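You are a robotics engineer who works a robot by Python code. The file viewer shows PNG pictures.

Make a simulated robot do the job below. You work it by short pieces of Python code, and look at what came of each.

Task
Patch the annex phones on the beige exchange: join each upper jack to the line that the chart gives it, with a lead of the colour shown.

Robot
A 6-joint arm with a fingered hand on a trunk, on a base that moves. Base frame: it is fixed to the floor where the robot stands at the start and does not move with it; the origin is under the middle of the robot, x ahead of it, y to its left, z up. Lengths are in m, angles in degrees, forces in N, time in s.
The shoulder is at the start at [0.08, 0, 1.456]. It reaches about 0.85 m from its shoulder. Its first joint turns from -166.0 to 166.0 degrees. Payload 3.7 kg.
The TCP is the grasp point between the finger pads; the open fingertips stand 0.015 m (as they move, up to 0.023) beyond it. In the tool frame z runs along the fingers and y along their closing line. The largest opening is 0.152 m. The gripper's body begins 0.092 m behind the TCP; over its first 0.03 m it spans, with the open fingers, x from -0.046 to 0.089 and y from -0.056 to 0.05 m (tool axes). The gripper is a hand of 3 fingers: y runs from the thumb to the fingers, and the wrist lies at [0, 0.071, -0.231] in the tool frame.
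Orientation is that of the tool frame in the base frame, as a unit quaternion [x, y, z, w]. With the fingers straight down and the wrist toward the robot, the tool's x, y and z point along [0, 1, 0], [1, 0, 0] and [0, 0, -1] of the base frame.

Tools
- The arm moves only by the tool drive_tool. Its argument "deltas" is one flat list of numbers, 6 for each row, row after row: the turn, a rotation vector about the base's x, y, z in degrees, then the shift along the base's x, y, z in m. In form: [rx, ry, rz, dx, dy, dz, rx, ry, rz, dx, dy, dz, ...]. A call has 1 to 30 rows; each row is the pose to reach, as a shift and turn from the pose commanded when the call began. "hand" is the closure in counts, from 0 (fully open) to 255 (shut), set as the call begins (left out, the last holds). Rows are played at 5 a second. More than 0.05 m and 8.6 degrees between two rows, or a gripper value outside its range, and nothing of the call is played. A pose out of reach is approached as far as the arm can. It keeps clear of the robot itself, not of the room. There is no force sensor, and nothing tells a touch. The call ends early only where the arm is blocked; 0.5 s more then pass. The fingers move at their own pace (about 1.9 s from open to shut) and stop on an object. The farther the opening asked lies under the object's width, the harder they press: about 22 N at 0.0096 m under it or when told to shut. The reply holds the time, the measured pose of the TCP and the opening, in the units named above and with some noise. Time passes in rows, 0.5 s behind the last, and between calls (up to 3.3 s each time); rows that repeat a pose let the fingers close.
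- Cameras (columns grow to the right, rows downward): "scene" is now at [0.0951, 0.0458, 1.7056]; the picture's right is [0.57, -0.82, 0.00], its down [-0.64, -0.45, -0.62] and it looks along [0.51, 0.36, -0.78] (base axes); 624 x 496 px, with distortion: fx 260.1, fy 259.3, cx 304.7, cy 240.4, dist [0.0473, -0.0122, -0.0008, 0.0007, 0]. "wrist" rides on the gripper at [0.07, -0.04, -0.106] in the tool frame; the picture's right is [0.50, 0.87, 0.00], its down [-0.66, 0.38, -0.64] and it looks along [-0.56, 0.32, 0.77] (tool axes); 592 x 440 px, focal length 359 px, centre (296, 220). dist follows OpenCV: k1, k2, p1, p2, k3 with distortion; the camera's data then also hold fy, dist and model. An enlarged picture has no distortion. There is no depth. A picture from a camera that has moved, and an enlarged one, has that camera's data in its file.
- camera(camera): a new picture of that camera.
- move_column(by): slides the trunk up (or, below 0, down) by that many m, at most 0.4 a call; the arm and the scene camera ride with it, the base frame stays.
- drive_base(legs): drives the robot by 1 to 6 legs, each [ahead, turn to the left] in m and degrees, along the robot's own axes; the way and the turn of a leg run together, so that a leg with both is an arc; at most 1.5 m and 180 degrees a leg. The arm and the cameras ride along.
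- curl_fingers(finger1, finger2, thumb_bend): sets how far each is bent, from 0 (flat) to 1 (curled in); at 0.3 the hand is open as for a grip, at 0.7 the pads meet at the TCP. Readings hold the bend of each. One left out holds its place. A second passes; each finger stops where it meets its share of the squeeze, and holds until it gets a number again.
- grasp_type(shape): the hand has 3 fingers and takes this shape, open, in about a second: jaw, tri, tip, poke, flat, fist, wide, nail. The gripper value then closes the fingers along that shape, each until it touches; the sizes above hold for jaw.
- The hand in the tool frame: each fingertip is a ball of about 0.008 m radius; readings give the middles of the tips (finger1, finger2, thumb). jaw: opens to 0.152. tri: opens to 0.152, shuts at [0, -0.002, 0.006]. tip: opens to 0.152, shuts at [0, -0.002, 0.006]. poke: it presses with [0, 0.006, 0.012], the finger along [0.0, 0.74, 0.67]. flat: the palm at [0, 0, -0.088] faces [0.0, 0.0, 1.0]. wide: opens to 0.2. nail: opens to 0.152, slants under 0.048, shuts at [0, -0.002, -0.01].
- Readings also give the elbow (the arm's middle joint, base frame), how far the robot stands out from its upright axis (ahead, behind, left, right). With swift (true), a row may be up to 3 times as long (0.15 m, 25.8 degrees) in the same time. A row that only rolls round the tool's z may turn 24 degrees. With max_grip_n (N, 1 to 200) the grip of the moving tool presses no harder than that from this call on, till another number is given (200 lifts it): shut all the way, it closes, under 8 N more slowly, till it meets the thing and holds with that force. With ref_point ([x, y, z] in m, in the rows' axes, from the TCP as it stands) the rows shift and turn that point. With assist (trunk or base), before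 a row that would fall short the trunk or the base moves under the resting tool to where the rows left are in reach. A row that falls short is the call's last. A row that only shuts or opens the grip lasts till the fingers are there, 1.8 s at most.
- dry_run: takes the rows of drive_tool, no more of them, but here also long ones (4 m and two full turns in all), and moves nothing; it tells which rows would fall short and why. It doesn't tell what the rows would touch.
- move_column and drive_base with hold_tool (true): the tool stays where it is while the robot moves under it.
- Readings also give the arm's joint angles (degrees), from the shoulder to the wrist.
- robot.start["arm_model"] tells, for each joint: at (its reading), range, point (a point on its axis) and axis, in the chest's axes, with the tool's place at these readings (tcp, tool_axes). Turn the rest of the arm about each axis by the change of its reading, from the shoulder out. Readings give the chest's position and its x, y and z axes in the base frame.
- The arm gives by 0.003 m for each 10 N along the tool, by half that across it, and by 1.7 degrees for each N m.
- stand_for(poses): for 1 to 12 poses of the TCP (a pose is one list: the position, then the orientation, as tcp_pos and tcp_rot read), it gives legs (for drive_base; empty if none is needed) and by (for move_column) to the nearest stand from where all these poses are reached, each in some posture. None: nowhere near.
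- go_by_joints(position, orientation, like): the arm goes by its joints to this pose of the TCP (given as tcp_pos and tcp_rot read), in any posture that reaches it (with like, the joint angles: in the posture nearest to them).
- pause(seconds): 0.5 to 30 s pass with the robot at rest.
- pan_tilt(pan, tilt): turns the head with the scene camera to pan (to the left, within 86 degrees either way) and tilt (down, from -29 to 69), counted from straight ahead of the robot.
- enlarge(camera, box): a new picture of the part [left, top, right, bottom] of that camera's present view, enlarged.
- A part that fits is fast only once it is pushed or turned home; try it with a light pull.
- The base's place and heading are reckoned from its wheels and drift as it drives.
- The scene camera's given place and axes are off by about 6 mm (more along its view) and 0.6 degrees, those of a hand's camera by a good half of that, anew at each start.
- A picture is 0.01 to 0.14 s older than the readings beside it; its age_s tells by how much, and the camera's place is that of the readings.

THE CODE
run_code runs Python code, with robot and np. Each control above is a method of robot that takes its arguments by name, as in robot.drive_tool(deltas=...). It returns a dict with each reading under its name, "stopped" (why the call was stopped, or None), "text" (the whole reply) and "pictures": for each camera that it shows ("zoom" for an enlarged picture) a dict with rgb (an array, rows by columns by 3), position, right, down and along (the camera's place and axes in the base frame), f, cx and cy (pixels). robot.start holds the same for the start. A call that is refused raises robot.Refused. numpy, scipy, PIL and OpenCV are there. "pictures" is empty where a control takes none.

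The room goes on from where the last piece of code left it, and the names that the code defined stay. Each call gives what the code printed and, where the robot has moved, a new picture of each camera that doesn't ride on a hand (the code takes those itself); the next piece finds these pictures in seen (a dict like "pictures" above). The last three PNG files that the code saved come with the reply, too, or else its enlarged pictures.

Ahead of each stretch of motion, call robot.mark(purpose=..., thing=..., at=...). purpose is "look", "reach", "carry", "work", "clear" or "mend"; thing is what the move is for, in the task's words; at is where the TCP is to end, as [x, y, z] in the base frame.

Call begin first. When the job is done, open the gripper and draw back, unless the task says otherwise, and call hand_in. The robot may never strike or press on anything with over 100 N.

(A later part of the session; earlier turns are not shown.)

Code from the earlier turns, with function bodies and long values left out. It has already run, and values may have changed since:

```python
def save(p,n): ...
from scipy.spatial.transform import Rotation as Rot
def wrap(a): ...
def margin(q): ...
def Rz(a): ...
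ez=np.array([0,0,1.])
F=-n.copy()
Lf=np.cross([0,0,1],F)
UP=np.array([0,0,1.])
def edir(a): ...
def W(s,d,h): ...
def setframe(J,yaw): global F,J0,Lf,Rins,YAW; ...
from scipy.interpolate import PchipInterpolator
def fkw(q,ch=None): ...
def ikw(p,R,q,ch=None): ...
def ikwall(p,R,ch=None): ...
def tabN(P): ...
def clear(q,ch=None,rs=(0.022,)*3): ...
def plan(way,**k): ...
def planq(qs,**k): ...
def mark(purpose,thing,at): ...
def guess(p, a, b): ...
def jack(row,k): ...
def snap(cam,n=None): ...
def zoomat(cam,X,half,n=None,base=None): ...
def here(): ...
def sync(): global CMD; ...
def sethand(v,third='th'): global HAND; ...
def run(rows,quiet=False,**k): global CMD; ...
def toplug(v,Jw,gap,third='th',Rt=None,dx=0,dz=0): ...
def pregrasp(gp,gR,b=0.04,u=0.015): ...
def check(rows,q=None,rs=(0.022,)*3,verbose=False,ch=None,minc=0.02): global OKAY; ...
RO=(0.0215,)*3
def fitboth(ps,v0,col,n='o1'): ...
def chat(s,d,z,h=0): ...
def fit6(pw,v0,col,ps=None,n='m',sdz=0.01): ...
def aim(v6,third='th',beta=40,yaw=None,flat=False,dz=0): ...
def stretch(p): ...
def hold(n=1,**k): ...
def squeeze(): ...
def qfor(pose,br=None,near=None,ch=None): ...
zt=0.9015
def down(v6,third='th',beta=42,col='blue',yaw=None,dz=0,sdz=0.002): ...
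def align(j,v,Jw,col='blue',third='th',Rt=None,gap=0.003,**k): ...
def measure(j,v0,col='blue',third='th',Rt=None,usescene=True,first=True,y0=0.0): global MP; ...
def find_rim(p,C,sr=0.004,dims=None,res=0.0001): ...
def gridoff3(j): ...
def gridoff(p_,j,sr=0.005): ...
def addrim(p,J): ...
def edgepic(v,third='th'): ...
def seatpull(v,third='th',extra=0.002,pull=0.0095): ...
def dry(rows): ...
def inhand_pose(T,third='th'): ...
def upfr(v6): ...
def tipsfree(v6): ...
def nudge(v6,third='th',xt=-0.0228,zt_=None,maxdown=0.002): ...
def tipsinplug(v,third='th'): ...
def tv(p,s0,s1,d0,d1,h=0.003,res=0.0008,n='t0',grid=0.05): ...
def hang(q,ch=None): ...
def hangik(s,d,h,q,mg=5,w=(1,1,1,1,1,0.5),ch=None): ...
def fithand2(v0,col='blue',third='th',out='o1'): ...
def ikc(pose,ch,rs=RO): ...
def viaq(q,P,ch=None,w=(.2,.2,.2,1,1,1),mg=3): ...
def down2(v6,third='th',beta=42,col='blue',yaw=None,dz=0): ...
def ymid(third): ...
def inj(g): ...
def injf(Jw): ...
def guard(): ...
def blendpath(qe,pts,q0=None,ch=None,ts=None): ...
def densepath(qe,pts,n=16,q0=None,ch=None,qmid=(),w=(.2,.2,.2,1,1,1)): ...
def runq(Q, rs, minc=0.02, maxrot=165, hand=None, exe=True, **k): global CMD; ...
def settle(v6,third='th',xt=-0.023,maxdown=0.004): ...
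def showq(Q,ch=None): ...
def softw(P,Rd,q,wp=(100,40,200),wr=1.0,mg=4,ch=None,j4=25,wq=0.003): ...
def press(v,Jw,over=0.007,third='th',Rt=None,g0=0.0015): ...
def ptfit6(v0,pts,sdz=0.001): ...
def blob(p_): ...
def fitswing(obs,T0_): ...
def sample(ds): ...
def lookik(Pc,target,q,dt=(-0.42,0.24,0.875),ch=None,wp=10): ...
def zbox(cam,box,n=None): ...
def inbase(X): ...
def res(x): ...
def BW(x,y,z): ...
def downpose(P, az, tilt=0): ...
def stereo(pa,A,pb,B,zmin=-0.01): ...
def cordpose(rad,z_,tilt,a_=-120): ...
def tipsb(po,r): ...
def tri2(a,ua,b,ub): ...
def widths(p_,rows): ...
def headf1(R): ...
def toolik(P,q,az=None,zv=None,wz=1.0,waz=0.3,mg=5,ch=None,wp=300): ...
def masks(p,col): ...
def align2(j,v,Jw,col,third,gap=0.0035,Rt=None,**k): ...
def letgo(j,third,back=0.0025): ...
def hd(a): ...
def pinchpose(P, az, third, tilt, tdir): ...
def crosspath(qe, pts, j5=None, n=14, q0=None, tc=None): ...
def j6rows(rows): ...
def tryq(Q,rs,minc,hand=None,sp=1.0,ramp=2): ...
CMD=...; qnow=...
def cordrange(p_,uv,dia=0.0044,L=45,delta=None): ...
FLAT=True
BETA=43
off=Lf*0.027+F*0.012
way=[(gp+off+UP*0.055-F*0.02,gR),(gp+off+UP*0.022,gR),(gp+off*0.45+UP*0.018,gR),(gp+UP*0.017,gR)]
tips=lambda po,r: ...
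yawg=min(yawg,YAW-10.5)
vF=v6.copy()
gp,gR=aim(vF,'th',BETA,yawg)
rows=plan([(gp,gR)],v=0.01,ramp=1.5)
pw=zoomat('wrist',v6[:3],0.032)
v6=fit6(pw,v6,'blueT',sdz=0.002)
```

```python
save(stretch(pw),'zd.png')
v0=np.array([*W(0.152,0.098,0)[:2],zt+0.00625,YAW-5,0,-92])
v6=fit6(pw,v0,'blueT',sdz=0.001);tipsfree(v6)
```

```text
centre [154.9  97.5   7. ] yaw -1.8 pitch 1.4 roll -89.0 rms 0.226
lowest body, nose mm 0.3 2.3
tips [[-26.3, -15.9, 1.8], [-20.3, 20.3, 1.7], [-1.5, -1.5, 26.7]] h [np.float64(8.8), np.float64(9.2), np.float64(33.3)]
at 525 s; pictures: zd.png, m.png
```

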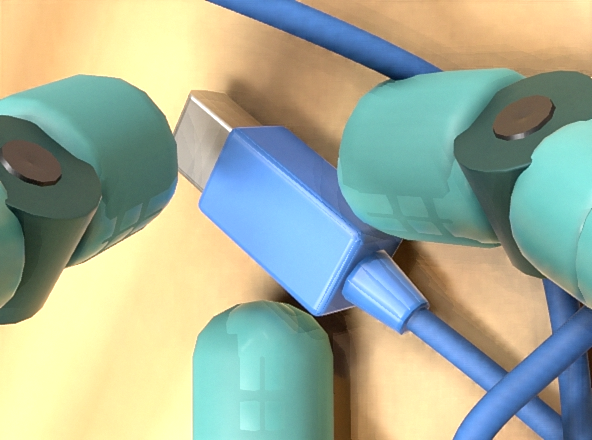

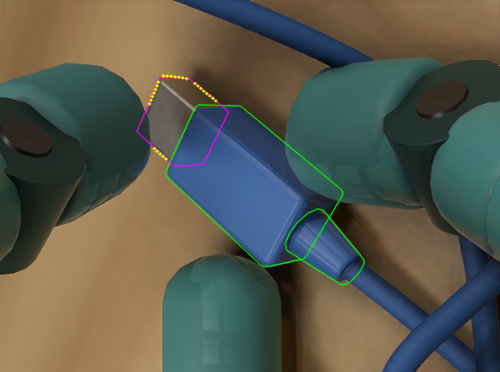

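```python
settle(v6,'th',xt=-0.0222,maxdown=0.003)
vh=fithand2(np.array([0,0,0.002,0,3,0]),'blueT','th');sethand(vh,'th');w=snap('wrist','w0')
print([ikc(toplug(vh,jack(1,8),g,'th'),None) for g in (0.012,-0.021)])
```

```text
settle [ 1.1 -2.2 -1.4]
tips [[-22.2, -14.6, 2.3], [-19.0, 15.2, 1.5], [-4.0, -2.5, 21.0]] h [np.float64(9.2), np.float64(8.8), np.float64(27.7)]
t 528.4 stop None tcp(s,d,h) [156.8 103.3  19.2] err(s,d,h) [-0.1 -0.4 -0. ] rot err [ 0.13  0.1  -0.17] q [   4.7    9.9   93.4  -20.1  -17.4 -160.2] chest z 1.3313 w 0.0132 r [14.2 14.7  1.8] bend [0.68, 0.67, 0.73]
[[0.0126, 0.0066, 0.0055], [-0.013, 0.0068, 0.0052], [-0.0003, 0.0018, -0.0027]]
in hand [-0.5 -1.3  2.5] [ 1.7  3.5 -1.8] rms 0.24
tips in plug frame [[-21.0, -11.4, 1.7], [-19.7, 14.2, 2.5], [-23.6, 1.4, 10.9]]
[[[29, 32, 86, 47, -36, 142], [29, 32, 86, -133, 36, -38]], [[27, 37, 76, 49, -32, 138], [27, 37, 76, -131, 32, -42]]]
at 528 s; pictures: scene, o1.png, w0.png
```

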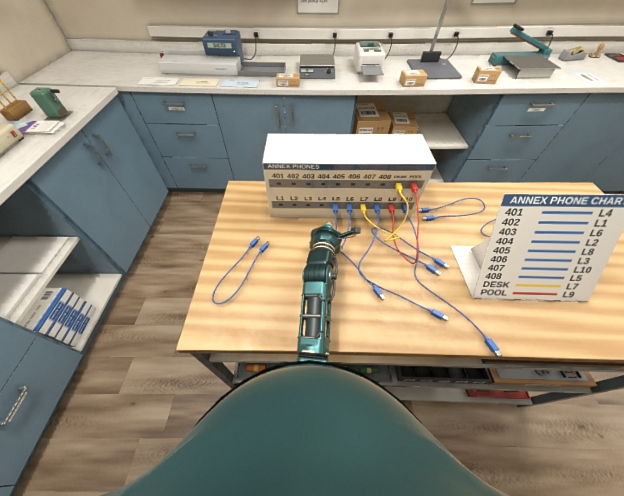

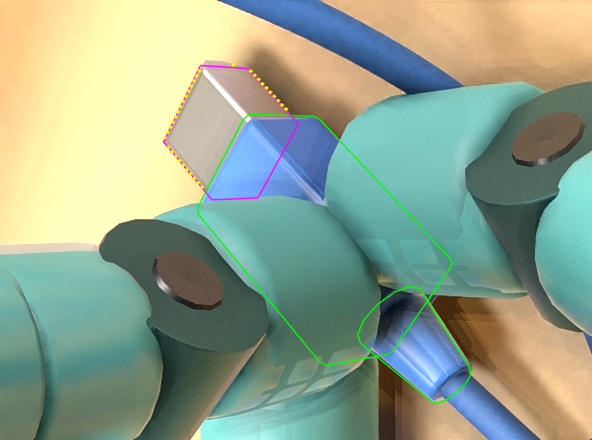

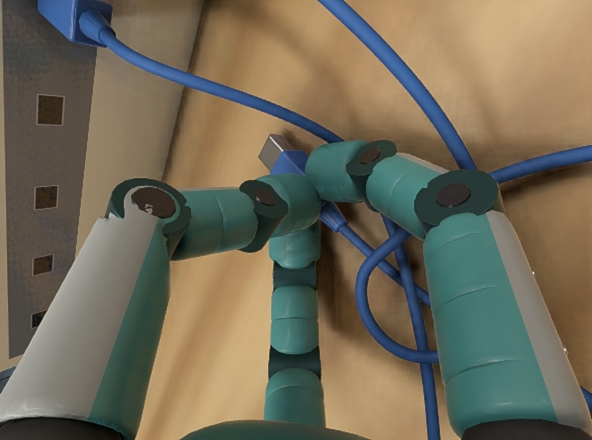

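```python
za=zbox('wrist',[330,200,490,400],'za')
```

```text
at 528 s; pictures: za.png
```

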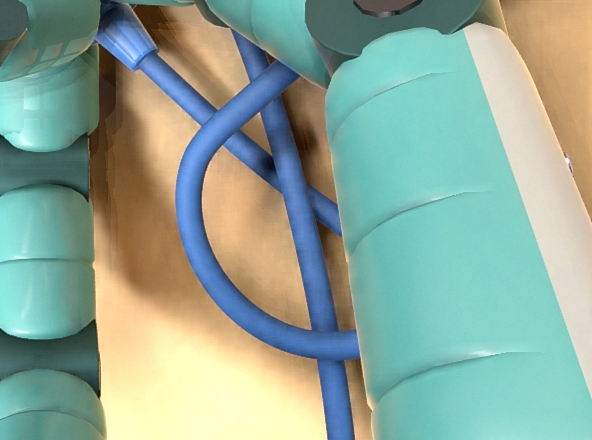

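```python
RS=(0.0142,0.0147,0.003);j=(1,8)
pre=toplug(vh,jack(*j),0.01,'th');qe=qfor(pre,1);print(qe,tabN(pre[0]))
q0=qnow()
qa=viaq(q0+np.array([0,0,0,-12,0,12]),W(0.135,0.10,0.048),w=(.05,.05,.05,5,5,5));qb=viaq(q0+np.array([0,0,0,-28,3,28]),W(0.118,0.10,0.095),w=(.05,.05,.05,5,5,5))
Q=[qa,qb]+crosspath(qe,[(0.16,0.095,0.15),(0.26,0.075,0.175)],q0=qb,j5=-80)
showq(Q)
rows=planq(Q,v=0.028,w=8.2,ramp=2);check(rows,rs=RS,minc=0.005);print(j6rows(rows).round(1))
po=toplug(vh,jack(*j),-0.0133,'th');print(clear(qfor(po,1),None,RS))
```

```text
[  28.7851   32.3477   85.3385 -133.0143   35.5124  -38.6019] [0.3202 0.0437 0.1628]
[   1.    9.   97.  -32.  -17. -148.] plug [0.138 0.08  0.037] yaw -7 pitch 0 zup -0.01 wrist [0.1  0.32 0.14]
[  -1.    8.  102.  -48.  -14. -132.] plug [0.121 0.079 0.087] yaw -6 pitch -8 zup 0.00 wrist [0.08 0.33 0.15]
[  -0.    7.  101.  -78.  -11. -101.] plug [0.126 0.078 0.104] yaw -7 pitch -14 zup 0.01 wrist [0.08 0.34 0.14]
[  2.   7. 102. -80.  -7. -99.] plug [0.133 0.077 0.118] yaw -5 pitch -16 zup 0.01 wrist [0.1  0.34 0.15]
[  4.   7. 103. -80.  -4. -98.] plug [0.143 0.075 0.131] yaw -4 pitch -18 zup -0.00 wrist [0.11 0.34 0.15]
[  7.   8. 103. -80.  -0. -98.] plug [0.154 0.074 0.141] yaw -3 pitch -19 zup -0.01 wrist [0.13 0.34 0.16]
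[  9.   8. 103. -80.   3. -97.] plug [0.167 0.072 0.149] yaw -2 pitch -20 zup -0.03 wrist [0.14 0.33 0.16]
[ 13.  10. 102. -80.   7. -97.] plug [0.186 0.069 0.157] yaw -1 pitch -21 zup -0.04 wrist [0.16 0.33 0.16]
[ 16.  11. 100. -80.  11. -96.] plug [0.21  0.064 0.164] yaw -1 pitch -21 zup -0.06 wrist [0.19 0.33 0.17]
[ 20.  14.  98. -82.  14. -94.] plug [0.235 0.06  0.17 ] yaw -1 pitch -21 zup -0.07 wrist [0.21 0.32 0.17]
[ 23.  16.  96. -86.  18. -89.] plug [0.256 0.054 0.172] yaw 0 pitch -20 zup -0.08 wrist [0.24 0.32 0.18]
[ 25.  19.  94. -93.  21. -81.] plug [0.272 0.048 0.171] yaw 1 pitch -18 zup -0.09 wrist [0.26 0.31 0.19]
[  27.   22.   92. -101.   25.  -72.] plug [0.286 0.043 0.169] yaw 2 pitch -15 zup -0.09 wrist [0.27 0.3  0.2 ]
[  28.   25.   90. -111.   28.  -62.] plug [0.3   0.036 0.165] yaw 2 pitch -11 zup -0.07 wrist [0.29 0.3  0.21]
[  29.   28.   88. -122.   32.  -51.] plug [0.311 0.03  0.16 ] yaw 2 pitch -6 zup -0.04 wrist [0.3  0.28 0.23]
[  29.   32.   85. -133.   36.  -39.] plug [0.321 0.023 0.152] yaw -0 pitch 0 zup 0.00 wrist [0.31 0.27 0.25]
BAD [] rows 15 ikerr 0.0000 margin 14 (0, 5) maxstep 34 q_end [  29.   32.   85. -133.   36.  -39.] {'table': (0.006, 'tip', 0), 'exch': (0.028, 'fing', 14), 'plugs': (0.015, 'fing', 14)}
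[-17.2 -17.4 -16.8 -15.  -10.8  -4.5   1.9   6.9  10.8  14.6  19.3  25.3
  31.1  34.5  35.5]
{'table': (0.127, 'elbow'), 'exch': (0.005, 'fing'), 'chart': (0.16, 'cam'), 'plugs': (0.004, 'fing')}
at 528 s; pictures: none, as the robot has not moved
```

```python
qa=viaq(q0+np.array([0,0,0,-22,0,22]),W(0.135,0.10,0.048),w=(.05,.05,.05,5,5,5));qb=viaq(q0+np.array([0,0,0,-52,2,52]),W(0.118,0.10,0.095),w=(.05,.05,.05,5,5,5))
Q=[qa,qb]+crosspath(qe,[(0.16,0.095,0.15),(0.26,0.075,0.175)],q0=qb,j5=-82)
mark('carry','blue lead to jack 408',pre[0])
tryq(Q,RS,0.005,sp=0.75)
p=zoomat('scene',W(0.2,0.15,0.05),0.22,'z1')
vh,Jw,T=measure(j,vh,'blue','th',usescene=False);tipsinplug(vh,'th')
```

```text
OK [] rows 15 ikerr 0.0000 margin 15 (0, 5) maxstep 17 q_end [  29.   32.   85. -133.   36.  -39.] {'table': (0.005, 'tip', 0), 'exch': (0.028, 'fing', 14), 'plugs': (0.015, 'fing', 14)}
t 532.0 stop None tcp(s,d,h) [319.3  41.7 163.1] err(s,d,h) [-0.9 -2.   0.3] rot err [ 0.11  0.01 -0.21] q [  28.8   32.8   84.9 -133.1   35.5  -38.4] chest z 1.3313 w 0.0127 r [14.2 14.7  1.8] bend [0.68, 0.67, 0.73]
sync [ 0.3 -1.9  0.6] [ 0.16  0.09 -0.03]
grid [((1, 5), 0.33, [-1.4, 0.1]), ((1, 6), 0.29, [-1.2, 0.2]), ((1, 8), 0.45, [-0.1, 0.2])] offset(right,nearer,up) [0.5 1.  1.2]
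inhand [ 1.2  0.6 -0.5] [-1.5  1.7 -0.6] rms 0.19 nE [36]
tip-jack (right,gap,up) [-1.2  5.2 -1.6] rot(F,up,left) [ 1.2 -1.9 -3.1]
tips in plug frame [[-22.2, -13.2, 5.0], [-21.8, 12.4, 5.3], [-24.8, -0.3, 14.1]]
at 532 s; pictures: scene, z1.png, m.png
```

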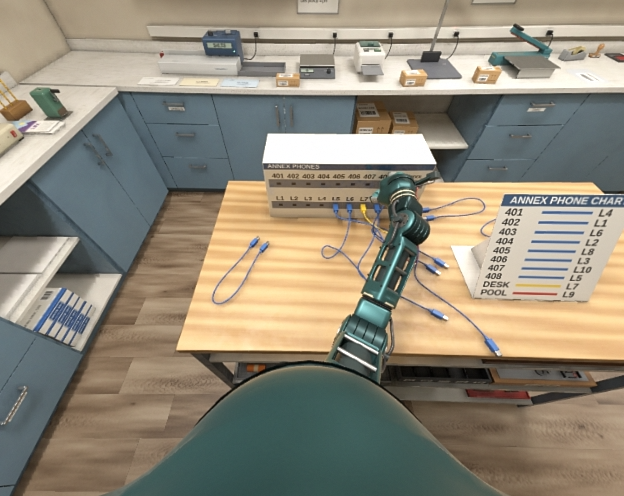

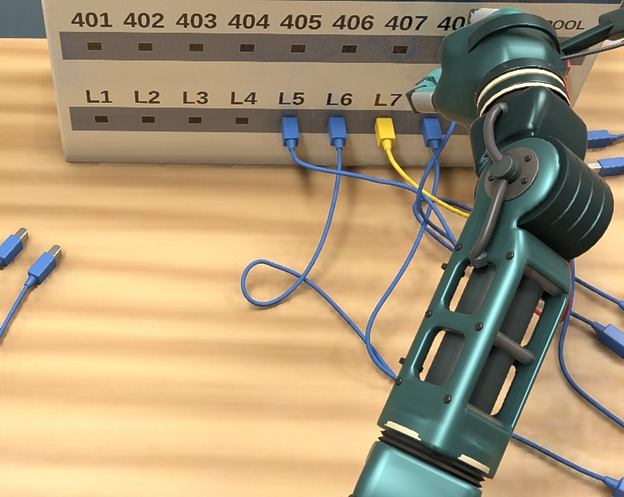

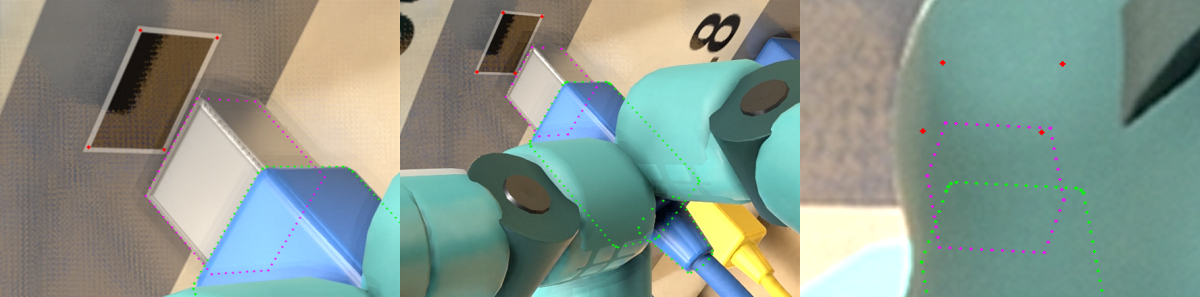

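```python
vh,Jw,T=align2(j,vh,Jw,'blue','th',usescene=False)
```

```text
OK [] rows 3 ikerr 0.0000 margin 15 (2, 4) maxstep 2 q_end [  29.   35.   84. -135.   40.  -38.] {'exch': (0.023, 'fing', 2), 'plugs': (0.01, 'fing', 2)}
sync [-1.9  1.  -1.6] [-0.21 -0.07  0.25]
grid [((1, 5), 0.16, [-2.4, -1.3]), ((1, 6), 0.17, [-2.0, -0.9]), ((1, 8), 0.33, [-1.2, -1.0])] offset(right,nearer,up) [-0.6  0.8 -0.1]
inhand [ 1.6  1.  -1.5] [-1.3  1.4 -0.5] rms 0.22 nE [29]
tip-jack (right,gap,up) [-1.   4.3 -1.4] rot(F,up,left) [-0.2 -0.   0.1]
tips in plug frame [[-22.5, -13.6, 5.9], [-22.2, 12.0, 6.2], [-25.8, -1.3, 14.5]]
at 537 s; pictures: scene, m.png
```

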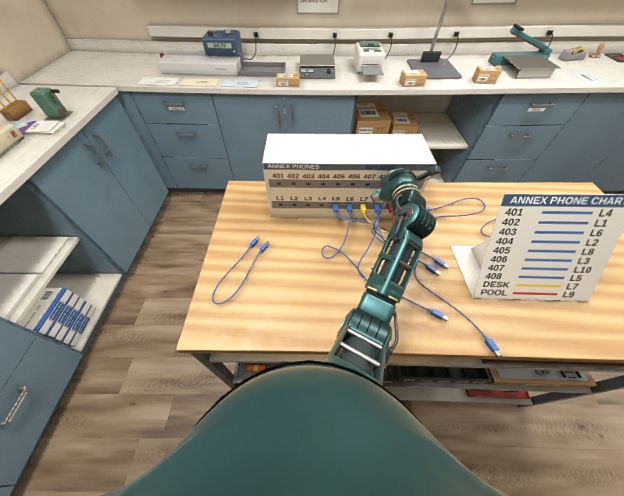

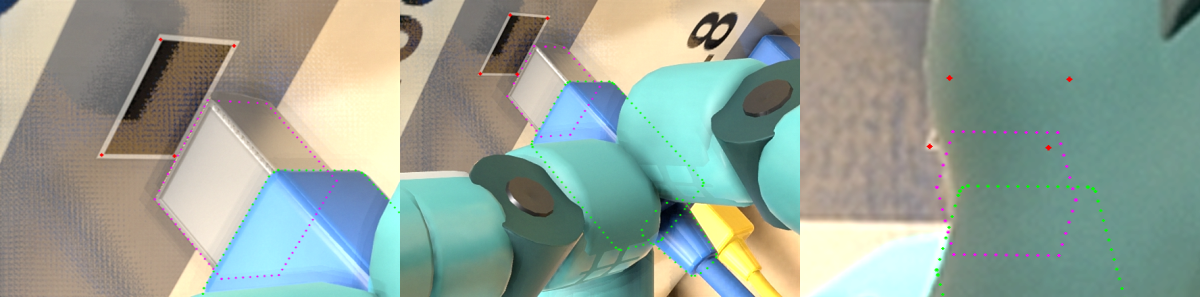

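```python
vq=vh.copy();vq[2]-=0.0002
press(vq,Jw,0.0072,'th')
```

```text
OK [] rows 9 ikerr 0.0000 margin 15 (0, 4) maxstep 1 q_end [  28.   39.   77. -133.   37.  -41.] {'exch': (-0.001, 'fing', 8), 'plugs': (0.002, 'fing', 5)}
t 542.8 stop None tcp(s,d,h) [324.3  24.7 168.5] err(s,d,h) [2.8 9.2 1.5] rot err [-0.17  0.51  0.06] q [  28.2   38.5   77.8 -133.5   38.5  -40.2] chest z 1.3306 w 0.0117 r [14.2 14.7  3.6] bend [0.68, 0.67, 0.74]
body front (if unslipped) depth 2.0 lag [1.  8.3 3. ] tips [[0.0126, 0.0066, 0.0055], [-0.013, 0.0068, 0.0052], [-0.0006, 0.0036, -0.0037]]
at 543 s; pictures: scene, m.png
```

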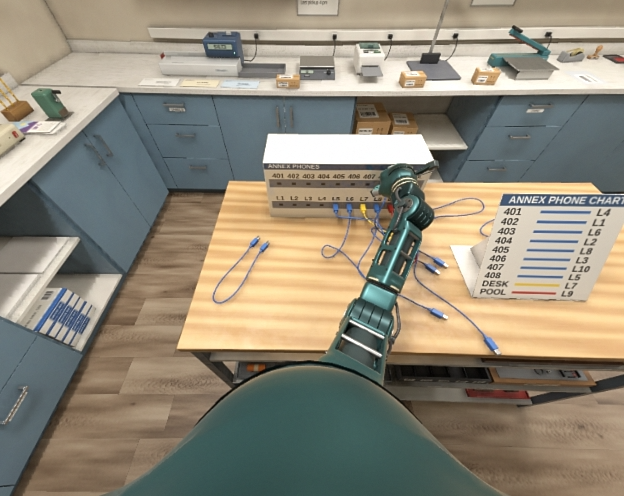

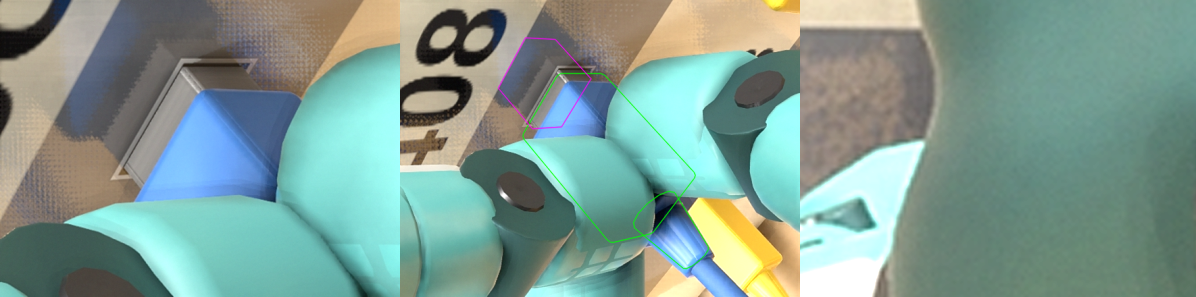

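```python
T=here();f=inhand_pose(T,'th');R_,t_=f(vh);pw=zoomat('wrist',t_-R_[:,0]*0.012,0.028,'zd');za=zoomat('wrist',t_,0.012,'za');w=snap('wrist','w0')
print(tabN(t_).round(4),tabN(Jw).round(4),Rot.from_matrix(Rz(YAW).T@R_).as_euler('ZYX',degrees=True).round(1))
```

```text
[ 0.3204 -0.0014  0.1537] [0.3205 0.0008 0.1521] [  0.2   0.4 -90.1]
at 545 s; pictures: zd.png, za.png, w0.png
```

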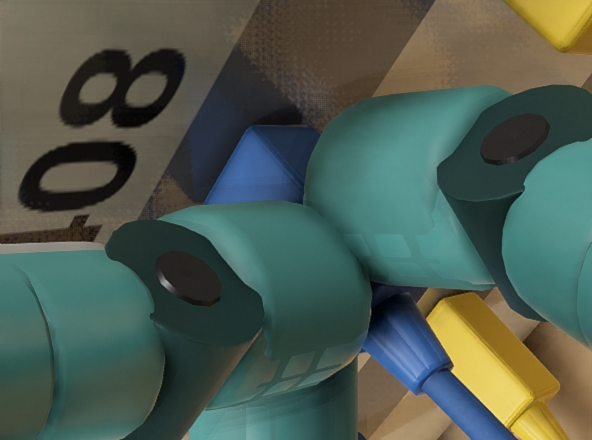

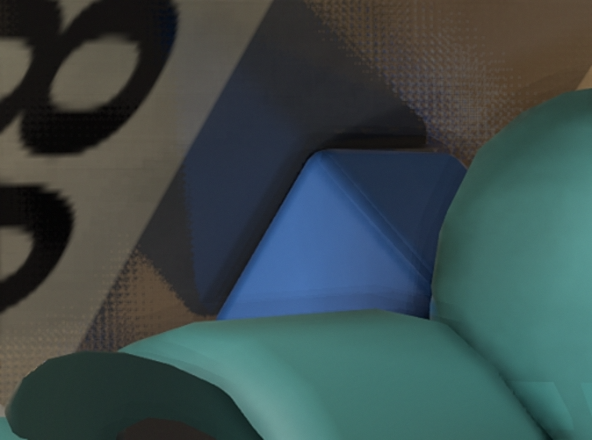

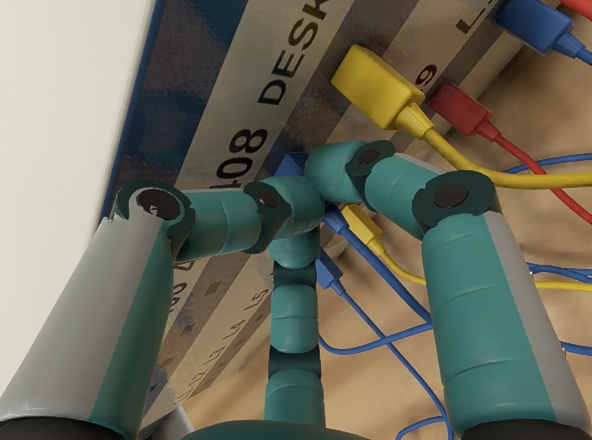

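```python
seatpull(vh,'th',extra=0,pull=0.0088)
```

```text
lags [-0.1  4.9  1.5] [-0.1  4.9  1.5] [-0.2 -2.2  1.1] [[0.0126, 0.0066, 0.0055], [-0.0123, 0.0069, 0.0061], [0.0001, 0.0034, -0.0028]]
at 546 s; pictures: scene, m.png
```

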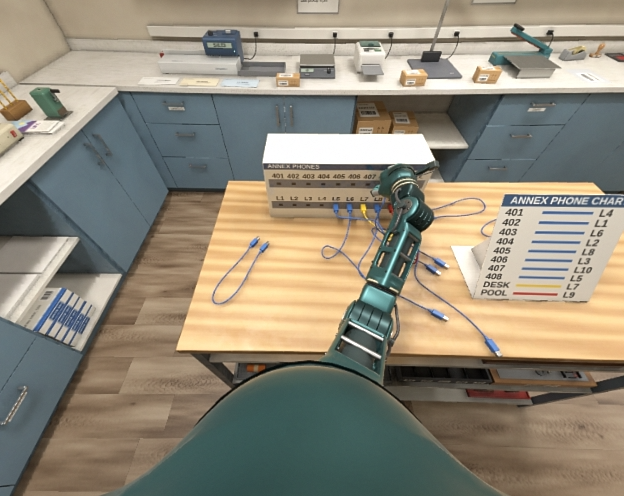

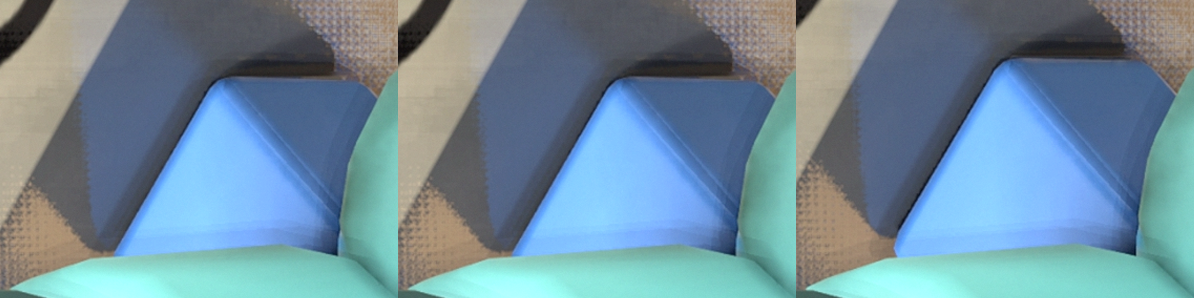

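```python
p=snap('scene');tv(p,0.15,0.75,0.05,0.5,res=0.0008)
pb=zoomat('scene',W(0.545,0.425,0.006),0.045,'z1');pc=zoomat('scene',W(0.44,0.35,0.006),0.045,'z2')
```

```text
at 546 s; pictures: t0.png, z1.png, z2.png
```

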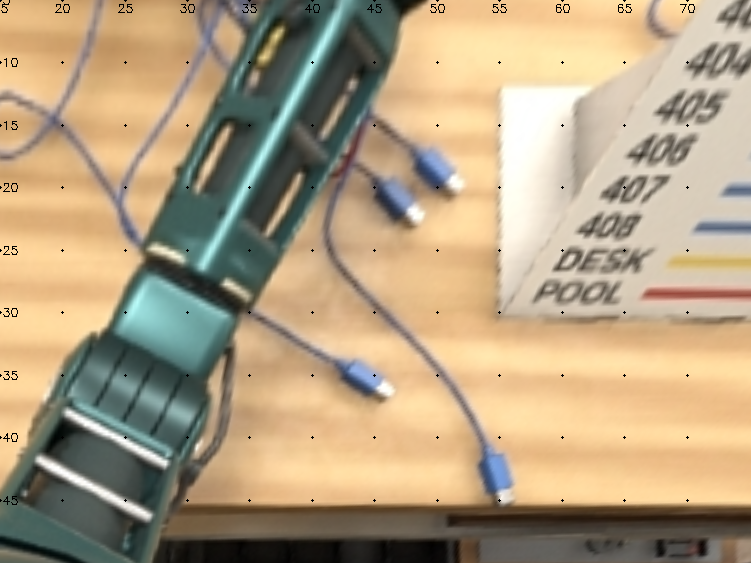

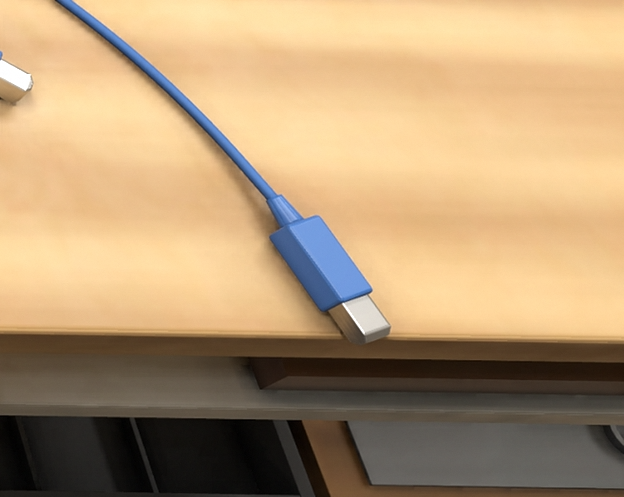

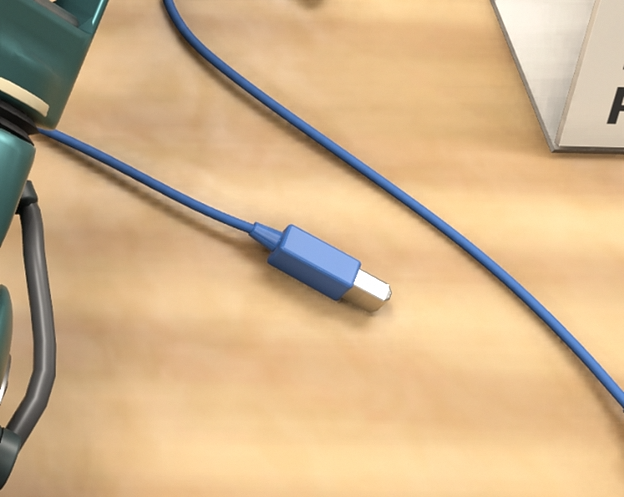

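```python
veb,vfb=fitboth([pb],guess(pb,(276,200),(375,335)),'blue','o1')
vec,vfc=fitboth([pc],guess(pc,(254,229),(384,300)),'blue','o2')
```

```text
edge [543.2 431.6] yaw -163.2 rms 0.259
flat [544.  431.2] yaw -163.2 rms 0.281
edge [437.  355.5] yaw -125.1 rms 0.269
flat [437.6 355.2] yaw -126.0 rms 0.383
at 546 s; pictures: o1.png, o2.png
```

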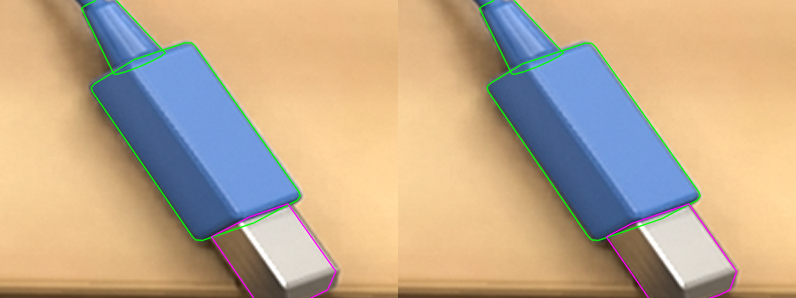

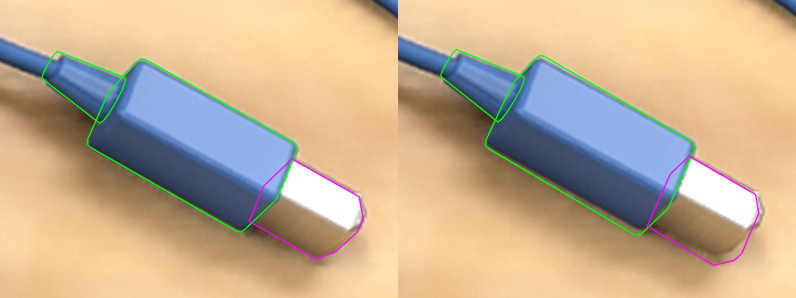

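```python
for r0 in (-90,-70,-110,0,-20,20):
    v=fit6(pb,[vfb[0],vfb[1],zt+0.007,vfb[2],0,r0],'blue',sdz=0.001)
def options(v6,j,flat,ss,zs,thirds=('th','f1','f2'),beta=45,d=0.751,maxd=400,show=True):
    global FLAT,HAND
    F0,H0=FLAT,HAND;FLAT=flat;out=[]
    try:
        for th_ in thirds:
            g=aim(v6,th_,beta);vv=np.array([0,ymid(th_),0.001,40-beta+4,0,0]);ia=toplug(vv,jack(*j),0.012,th_);ib=toplug(vv,jack(*j),-0.021,th_)
            for s_ in ss:
                for z_ in zs:
                    ch=chat(s_,d,z_);G=[q for q in ikwall(*g,ch) if margin(q)>2]
                    if not G: continue
                    I=[]
                    for q in ikwall(*ia,ch):
                        if margin(q)>3:
                            q2,e=ikw(*ib,q,ch)
                            if e<1e-4 and margin(q2)>3 and min(abs(q[4]),abs(q2[4]))>6 and q[4]*q2[4]>0 and clear(q2,ch,RO)['table'][0]>0.004: I.append(q)
                    for a in G:
                        c=clear(a,ch,RO)
                        if min(v[0] for k,v in c.items() if k!='table')<0.01 or (c['table'][0]<-0.003): continue
                        for b in I:
                            dist=np.abs(a-b)[3:].sum();out.append((th_,s_,z_,a,b,dist))
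    finally: FLAT,HAND=F0,H0
    if show:
        for o in out:
            if o[5]<maxd: print(o[0],o[1],o[2],o[3].round(0).astype(int),o[4].round(0).astype(int),'dsum %d'%(o[4][3]+o[4][5]-o[3][3]-o[3][5]),int(o[5]))
    return out
vb=np.array([vfb[0],vfb[1],zt+0.00625,vfb[2],0,-90])
o=options(vb,(1,7),True,(0.087,0.2,0.3,0.4,0.5),(1.33,1.42),maxd=420)
```

```text
centre [543.5 431.4   7. ] yaw -162.7 pitch 0.7 roll -76.6 rms 0.213
lowest body, nose mm -0.8 1.5
centre [543.5 431.4   7. ] yaw -162.8 pitch 0.7 roll -76.6 rms 0.210
lowest body, nose mm -0.8 1.6
centre [543.6 431.4   6.9] yaw -163.7 pitch -0.6 roll -102.7 rms 0.234
lowest body, nose mm -0.8 1.9
centre [543.5 431.4   7. ] yaw -161.0 pitch 3.1 roll -4.8 rms 0.242
lowest body, nose mm -1.6 -0.4
centre [543.5 431.5   7. ] yaw -162.1 pitch 1.7 roll -30.7 rms 0.215
lowest body, nose mm -2.6 -0.6
centre [543.5 431.4   7. ] yaw -161.0 pitch 3.1 roll -4.6 rms 0.248
lowest body, nose mm -1.6 -0.4
f1 0.087 1.33 [ 45  39  63 -33 -80 164] [  27   51   69   44 -108   37] dsum -49 232
f1 0.2 1.33 [ 34  26  87 -37 -95 166] [  15   44   84   41 -107   50] dsum -37 205
f1 0.4 1.42 [   7   11   91  -41 -103 -166] [ -9  36  79  30 -85  59] dsum 295 313
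f1 0.5 1.42 [  -9   11   90  -40 -113 -154] [-20  40  71  24 -77  66] dsum 284 320
at 546 s; pictures: m.png
```

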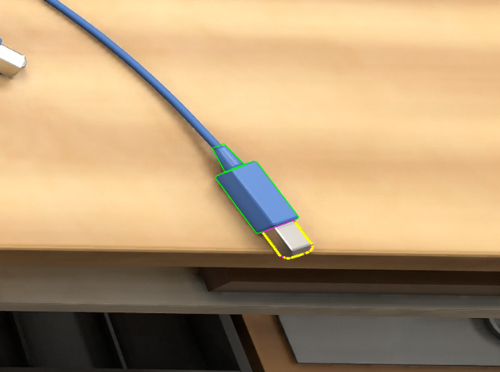

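```python
letgo(j,'th')
v6=fit6(pb,[vfb[0],vfb[1],zt+0.007,vfb[2],0,-77],'blue',sdz=0.001);vb=v6.copy();vb[4]=0;vb[5]=-90
FLAT=True;BETA=43;TH='f1'
gp,gR=aim(vb,TH,BETA);pre=pregrasp(gp,gR,0.008,0.025);print(ikc((gp,gR),None),ikc(pre,None))
qe=qfor(pre,-1)
q1=ikw(CMD[0]-CMD[1][:,2]*0.028,CMD[1],qnow())[0]
Q=[q1]+crosspath(qe,[(0.345,0.12,0.235),(0.42,0.27,0.24),(0.51,0.39,0.15)],q0=q1,n=22)
showq(Q);rows=planq(Q,v=0.04,w=8.2,ramp=2);check(rows,rs=RO,minc=0.005);print(j6rows(rows).round(0))
```

```text
t 549.0 stop None tcp(s,d,h) [323.2  22.5 169.5] err(s,d,h) [1.6 0.6 2.5] rot err [-0.24 -0.04 -0.08] q [  28.2   38.    78.7 -133.4   38.1  -40.2] chest z 1.33 w 0.0142 r [19.7 19.3 12.8] bend [0.64, 0.64, 0.67]
centre [543.5 431.4   7. ] yaw -162.7 pitch 0.7 roll -76.6 rms 0.212
lowest body, nose mm -0.8 1.5
[[44, 40, 61, -35, -80, 164]] [[43, 41, 65, -35, -85, 161]]
[  29.   36.   86. -137.   43.  -35.] plug [0.32  0.021 0.171] yaw -0 pitch 0 zup 0.00 wrist [0.32 0.26 0.28]
[  32.   33.   88. -127.   37.  -31.] plug [0.319 0.028 0.187] yaw -2 pitch -7 zup 0.20 wrist [0.33 0.28 0.27]
[  34.   30.   89. -118.   31.  -26.] plug [0.32  0.038 0.203] yaw -6 pitch -14 zup 0.41 wrist [0.34 0.3  0.25]
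[  36.   27.   90. -111.   25.  -20.] plug [0.324 0.052 0.217] yaw -11 pitch -18 zup 0.60 wrist [0.34 0.32 0.23]
[  37.   24.   91. -105.   20.  -12.] plug [0.33  0.067 0.229] yaw -17 pitch -20 zup 0.77 wrist [0.34 0.33 0.21]
[  38.   21.   92. -103.   14.   -1.] plug [0.337 0.085 0.238] yaw -24 pitch -21 zup 0.88 wrist [0.34 0.35 0.19]
[  38.   17.   93. -103.    8.   12.] plug [0.347 0.105 0.244] yaw -31 pitch -20 zup 0.94 wrist [0.33 0.36 0.17]
[  38.   13.   94. -103.    2.   26.] plug [0.36  0.131 0.248] yaw -37 pitch -18 zup 0.93 wrist [0.32 0.38 0.15]
[  37.   10.   95. -103.   -4.   39.] plug [0.377 0.161 0.252] yaw -43 pitch -17 zup 0.85 wrist [0.3  0.39 0.13]
[  37.    7.   96. -103.   -9.   53.] plug [0.395 0.194 0.255] yaw -49 pitch -15 zup 0.71 wrist [0.29 0.4  0.12]
[  36.    5.   96. -102.  -15.   66.] plug [0.415 0.227 0.258] yaw -53 pitch -14 zup 0.53 wrist [0.28 0.41 0.11]
[  35.    5.   95. -101.  -21.   79.] plug [0.434 0.257 0.259] yaw -58 pitch -12 zup 0.31 wrist [0.27 0.4  0.1 ]
[ 33.   5.  94. -99. -27.  90.] plug [0.453 0.286 0.253] yaw -62 pitch -11 zup 0.07 wrist [0.27 0.4  0.1 ]
[ 32.   5.  92. -96. -33. 101.] plug [0.475 0.317 0.238] yaw -66 pitch -8 zup -0.16 wrist [0.26 0.39 0.09]
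[ 32.   7.  90. -92. -38. 110.] plug [0.496 0.346 0.217] yaw -71 pitch -5 zup -0.38 wrist [0.26 0.38 0.09]
[ 31.   9.  88. -88. -44. 119.] plug [0.515 0.372 0.192] yaw -75 pitch -1 zup -0.57 wrist [0.27 0.37 0.09]
[ 30.  12.  86. -82. -50. 127.] plug [0.529 0.392 0.167] yaw -80 pitch 3 zup -0.74 wrist [0.27 0.36 0.1 ]
[ 30.  15.  85. -76. -56. 134.] plug [0.538 0.405 0.145] yaw -83 pitch 8 zup -0.86 wrist [0.28 0.34 0.12]
[ 31.  19.  84. -69. -62. 141.] plug [0.545 0.415 0.122] yaw -87 pitch 13 zup -0.93 wrist [0.3  0.32 0.14]
[ 33.  23.  83. -61. -67. 147.] plug [0.55  0.424 0.099] yaw -90 pitch 20 zup -0.93 wrist [0.32 0.31 0.17]
[ 35.  28.  82. -53. -73. 152.] plug [0.552 0.43  0.076] yaw -93 pitch 28 zup -0.88 wrist [0.35 0.31 0.19]
[ 39.  33.  78. -44. -79. 157.] plug [0.552 0.434 0.053] yaw -95 pitch 38 zup -0.77 wrist [0.39 0.31 0.22]
[ 43.  41.  65. -35. -85. 161.] plug [0.547 0.435 0.031] yaw -102 pitch 50 zup -0.62 wrist [0.44 0.3  0.23]
OK [] rows 42 ikerr 0.0000 margin 11 (41, 5) maxstep 8 q_end [ 43.  41.  65. -35. -85. 161.] {'table': (0.03, 'tip', 41), 'exch': (0.001, 'tip', 0), 'chart': (0.052, 'palm', 41), 'plugs': (0.003, 'tip', 0)}
[ 40.  42.  39.  35.  32.  29.  26.  22.  19.  16.  13.  10.   7.   4.
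   1.  -3.  -6.  -9. -12. -16. -19. -22. -26. -29. -32. -36. -39. -43.
 -46. -49. -53. -56. -59. -62. -65. -69. -72. -75. -79. -82. -84. -85.]
at 549 s; pictures: scene, m.png
```

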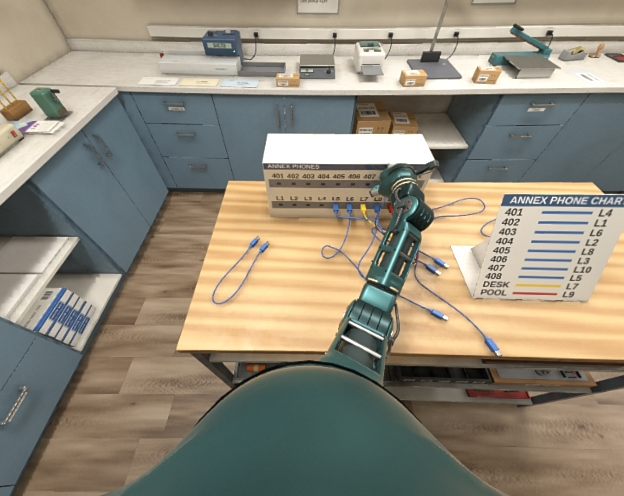

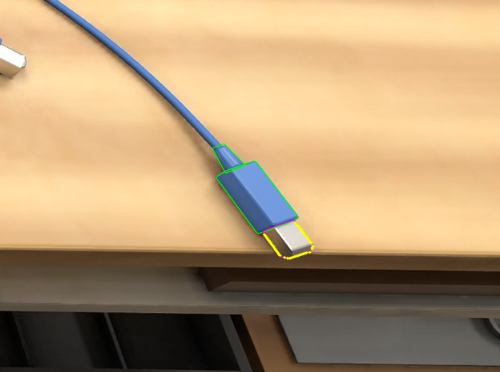

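```python
def rowsq(Q,q0,v=0.04,w=8.2,ramp=2,ch=None):
    # rows along a joint path, evenly timed, none of them at the straight wrist
    qs=np.array([q0]+list(Q));po=[fkw(q,ch)[:2] for q in qs]
    dist=lambda a,b:max(np.linalg.norm(a[0]-b[0])/v,np.degrees(Rot.from_matrix(a[1]@b[1].T).magnitude())/w)
    t=np.r_[0,np.cumsum([max(dist(a,b),1e-3) for a,b in zip(po,po[1:])])];f=PchipInterpolator(t,qs)
    tt=np.linspace(0,t[-1],240);qd=f(tt);pd=[fkw(q,ch)[:2] for q in qd]
    c=np.r_[0,np.cumsum([max(dist(a,b),np.abs(x-y).max()/22) for a,b,x,y in zip(pd,pd[1:],qd,qd[1:])])]
    for extra in range(0,8):
        n=int(np.ceil(c[-1]+ramp))+extra;k=np.arange(n)+0.5;sp=np.minimum(1,np.minimum(k,n-k)/ramp);u=np.cumsum(sp)/sp.sum()*c[-1]
        qr=f(np.interp(u,c,tt));qr[-1]=qs[-1]
        for i in range(n-1):
            if abs(qr[i,4])<2.6:
                P=fkw(qr[i],ch)[0];x=qr[i].copy();x[4]=2.7*(1 if x[4]>0 else -1);qr[i]=viaq(x,P,ch,w=(.02,.02,.02,9,9,9))
        rows=[tuple(fkw(q,ch)[:2]) for q in qr];al=[po[0]]+rows
        if all(np.linalg.norm(a[0]-b[0])<0.049 and np.degrees(Rot.from_matrix(a[1]@b[1].T).magnitude())<8.5 for a,b in zip(al,al[1:])): return rows,qr
    raise RuntimeError('rows')
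def exq(Q,rs,minc,hand=None,exe=True,handpart=0,**k):
    global CMD
    q0=ikw(*CMD,qnow())[0];rows,qr=rowsq(Q,q0,**k);check(rows,rs=rs,minc=minc);ok=OKAY
    rot=lambda rr,R0_:max(np.degrees(Rot.from_matrix(R@R0_.T).magnitude()) for _,R in rr)
    parts=None
    for np_ in (1,2,3):
        cuts=[int(round(len(qr)*i/np_)) for i in range(np_+1)]
        for i in range(1,np_):
            while abs(qr[cuts[i]-1][4])<9: cuts[i]+=1
        ps=[];qa=q0
        for a,b in zip(cuts,cuts[1:]):
            r_=rows if np_==1 else rowsq(qr[a:b],qa,**k)[0]
            if len(r_)>30 or rot(r_,fkw(qa)[1])>172: ps=None;break
            ps.append(r_);qa=qr[b-1]
        if ps: parts=ps;break
    print('parts',[len(r_) for r_ in parts])
    if not exe: return qr
    assert ok
    for i,r_ in enumerate(parts):
        assert dry(r_);run(r_,quiet=i<len(parts)-1,**({} if hand is None or i!=min(handpart,len(parts)-1) else {'hand':hand}))
    sync()
Q=[q1]+crosspath(qe,[(0.345,0.12,0.25),(0.42,0.27,0.285),(0.51,0.39,0.185)],q0=q1,n=22)
qr=exq(Q,RO,0.005,exe=False);print(qr[:,4].round(0));print(min(tabN(fkw(q)[2][4])[2] for q in qr))
```

```text
OK [] rows 45 ikerr 0.0000 margin 11 (44, 5) maxstep 7 q_end [ 43.  41.  65. -35. -85. 161.] {'table': (0.03, 'tip', 44), 'exch': (0.0, 'tip', 0), 'chart': (0.052, 'palm', 44), 'plugs': (0.002, 'tip', 0)}
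parts [22, 23]
[ 40.  42.  39.  36.  33.  30.  27.  24.  21.  18.  15.  12.   9.   6.
   4.   3.  -3.  -5.  -8. -11. -14. -17. -21. -24. -27. -30. -33. -36.
 -39. -42. -46. -49. -52. -55. -58. -61. -64. -67. -70. -73. -76. -79.
 -82. -84. -85.]
0.118251385842576
at 549 s; pictures: none, as the robot has not moved
```

```python
mark('reach','free plug of the L10 lead, for jack 407',gp)
exq(Q,RO,0.005,hand=211,handpart=1)
w=snap('wrist','w0');p=zoomat('scene',W(0.25,0.1,0.08),0.22,'z1')
pw=zoomat('wrist',v6[:3],0.035);v6=fit6(pw,v6,'blueT',sdz=0.002)
```

```text
OK [] rows 45 ikerr 0.0000 margin 11 (44, 5) maxstep 7 q_end [ 43.  41.  65. -35. -85. 161.] {'table': (0.03, 'tip', 44), 'exch': (0.0, 'tip', 0), 'chart': (0.052, 'palm', 44), 'plugs': (0.002, 'tip', 0)}
parts [22, 23]
t 558.8 stop None tcp(s,d,h) [539.2 419.4  53.1] err(s,d,h) [-0.7 -0.3  2. ] rot err [0.15 0.17 0.23] q [ 43.5  40.8  65.7 -34.9 -84.8 161. ] chest z 1.33 w 0.0269 r [21.5 21.8 20.5] bend [0.63, 0.63, 0.63]
sync [-0.7  0.8 -1.4] [ 0.08 -0.    0.13]
centre [543.2 433.    6.5] yaw -162.4 pitch -0.6 roll -101.0 rms 0.289
lowest body, nose mm -1.0 1.7
at 559 s; pictures: scene, w0.png, z1.png, m.png
```

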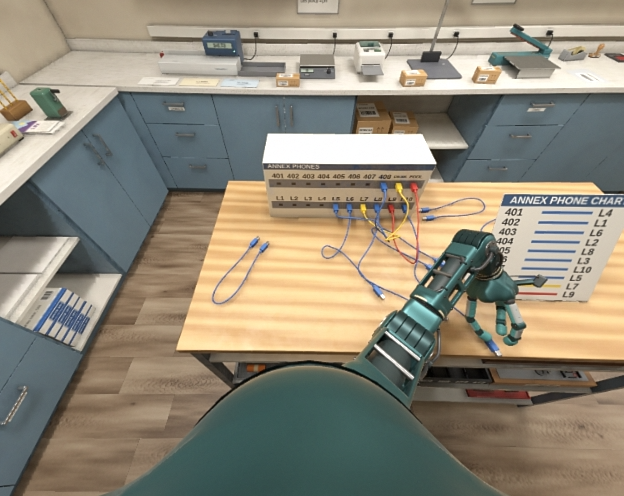

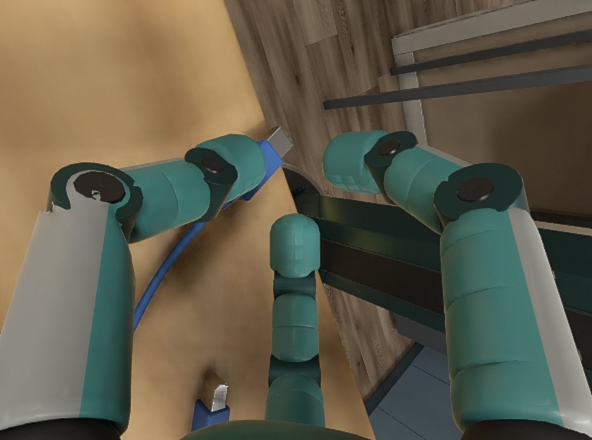

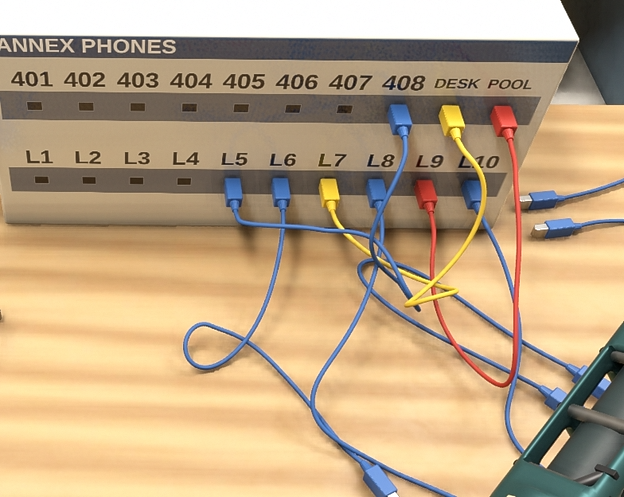

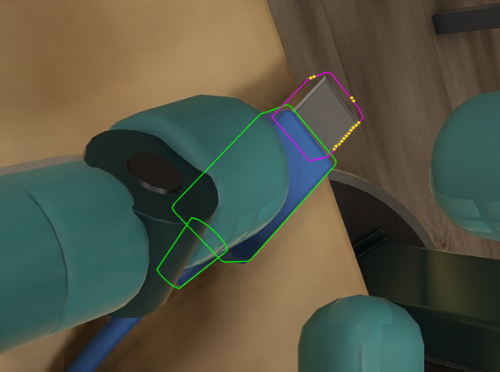

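```python
vb[:2]=(vb[:2]+v6[:2])/2
gp,gR=aim(vb,TH,BETA);rows=plan([(gp,gR)],v=0.012,ramp=1.5);check(rows,rs=RO,minc=-0.003);assert OKAY and dry(rows)
run(rows);pw=zoomat('wrist',vb[:3],0.032,'zd');ps=zoomat('scene',vb[:3],0.045,'z1')
v0=vb.copy();v0[5]=-80;v6=fit6(pw,v0,'blueT',sdz=0.001);tipsfree(v6)
```

```text
OK [] rows 4 ikerr 0.0000 margin 8 (3, 5) maxstep 2 q_end [ 44.  40.  62. -35. -80. 164.] {'table': (-0.0, 'tip', 3), 'chart': (0.043, 'palm', 3)}
t 559.9 stop None tcp(s,d,h) [543.1 426.   22.1] err(s,d,h) [1.6 0.  1.5] rot err [ 0.05  0.09 -0.34] q [ 44.2  40.   61.1 -35.2 -80.2 164. ] chest z 1.33 w 0.0269 r [21.5 21.8 20.5] bend [0.63, 0.63, 0.63]
centre [544.3 431.9   8.7] yaw -163.9 pitch 2.4 roll -97.9 rms 0.246
lowest body, nose mm 1.1 3.0
tips [[-1.8, -3.0, 25.8], [-22.3, -18.8, -1.0], [-22.6, 17.8, 4.4]] h [np.float64(34.1), np.float64(10.6), np.float64(11.0)]
at 560 s; pictures: scene, zd.png, z1.png, m.png
```

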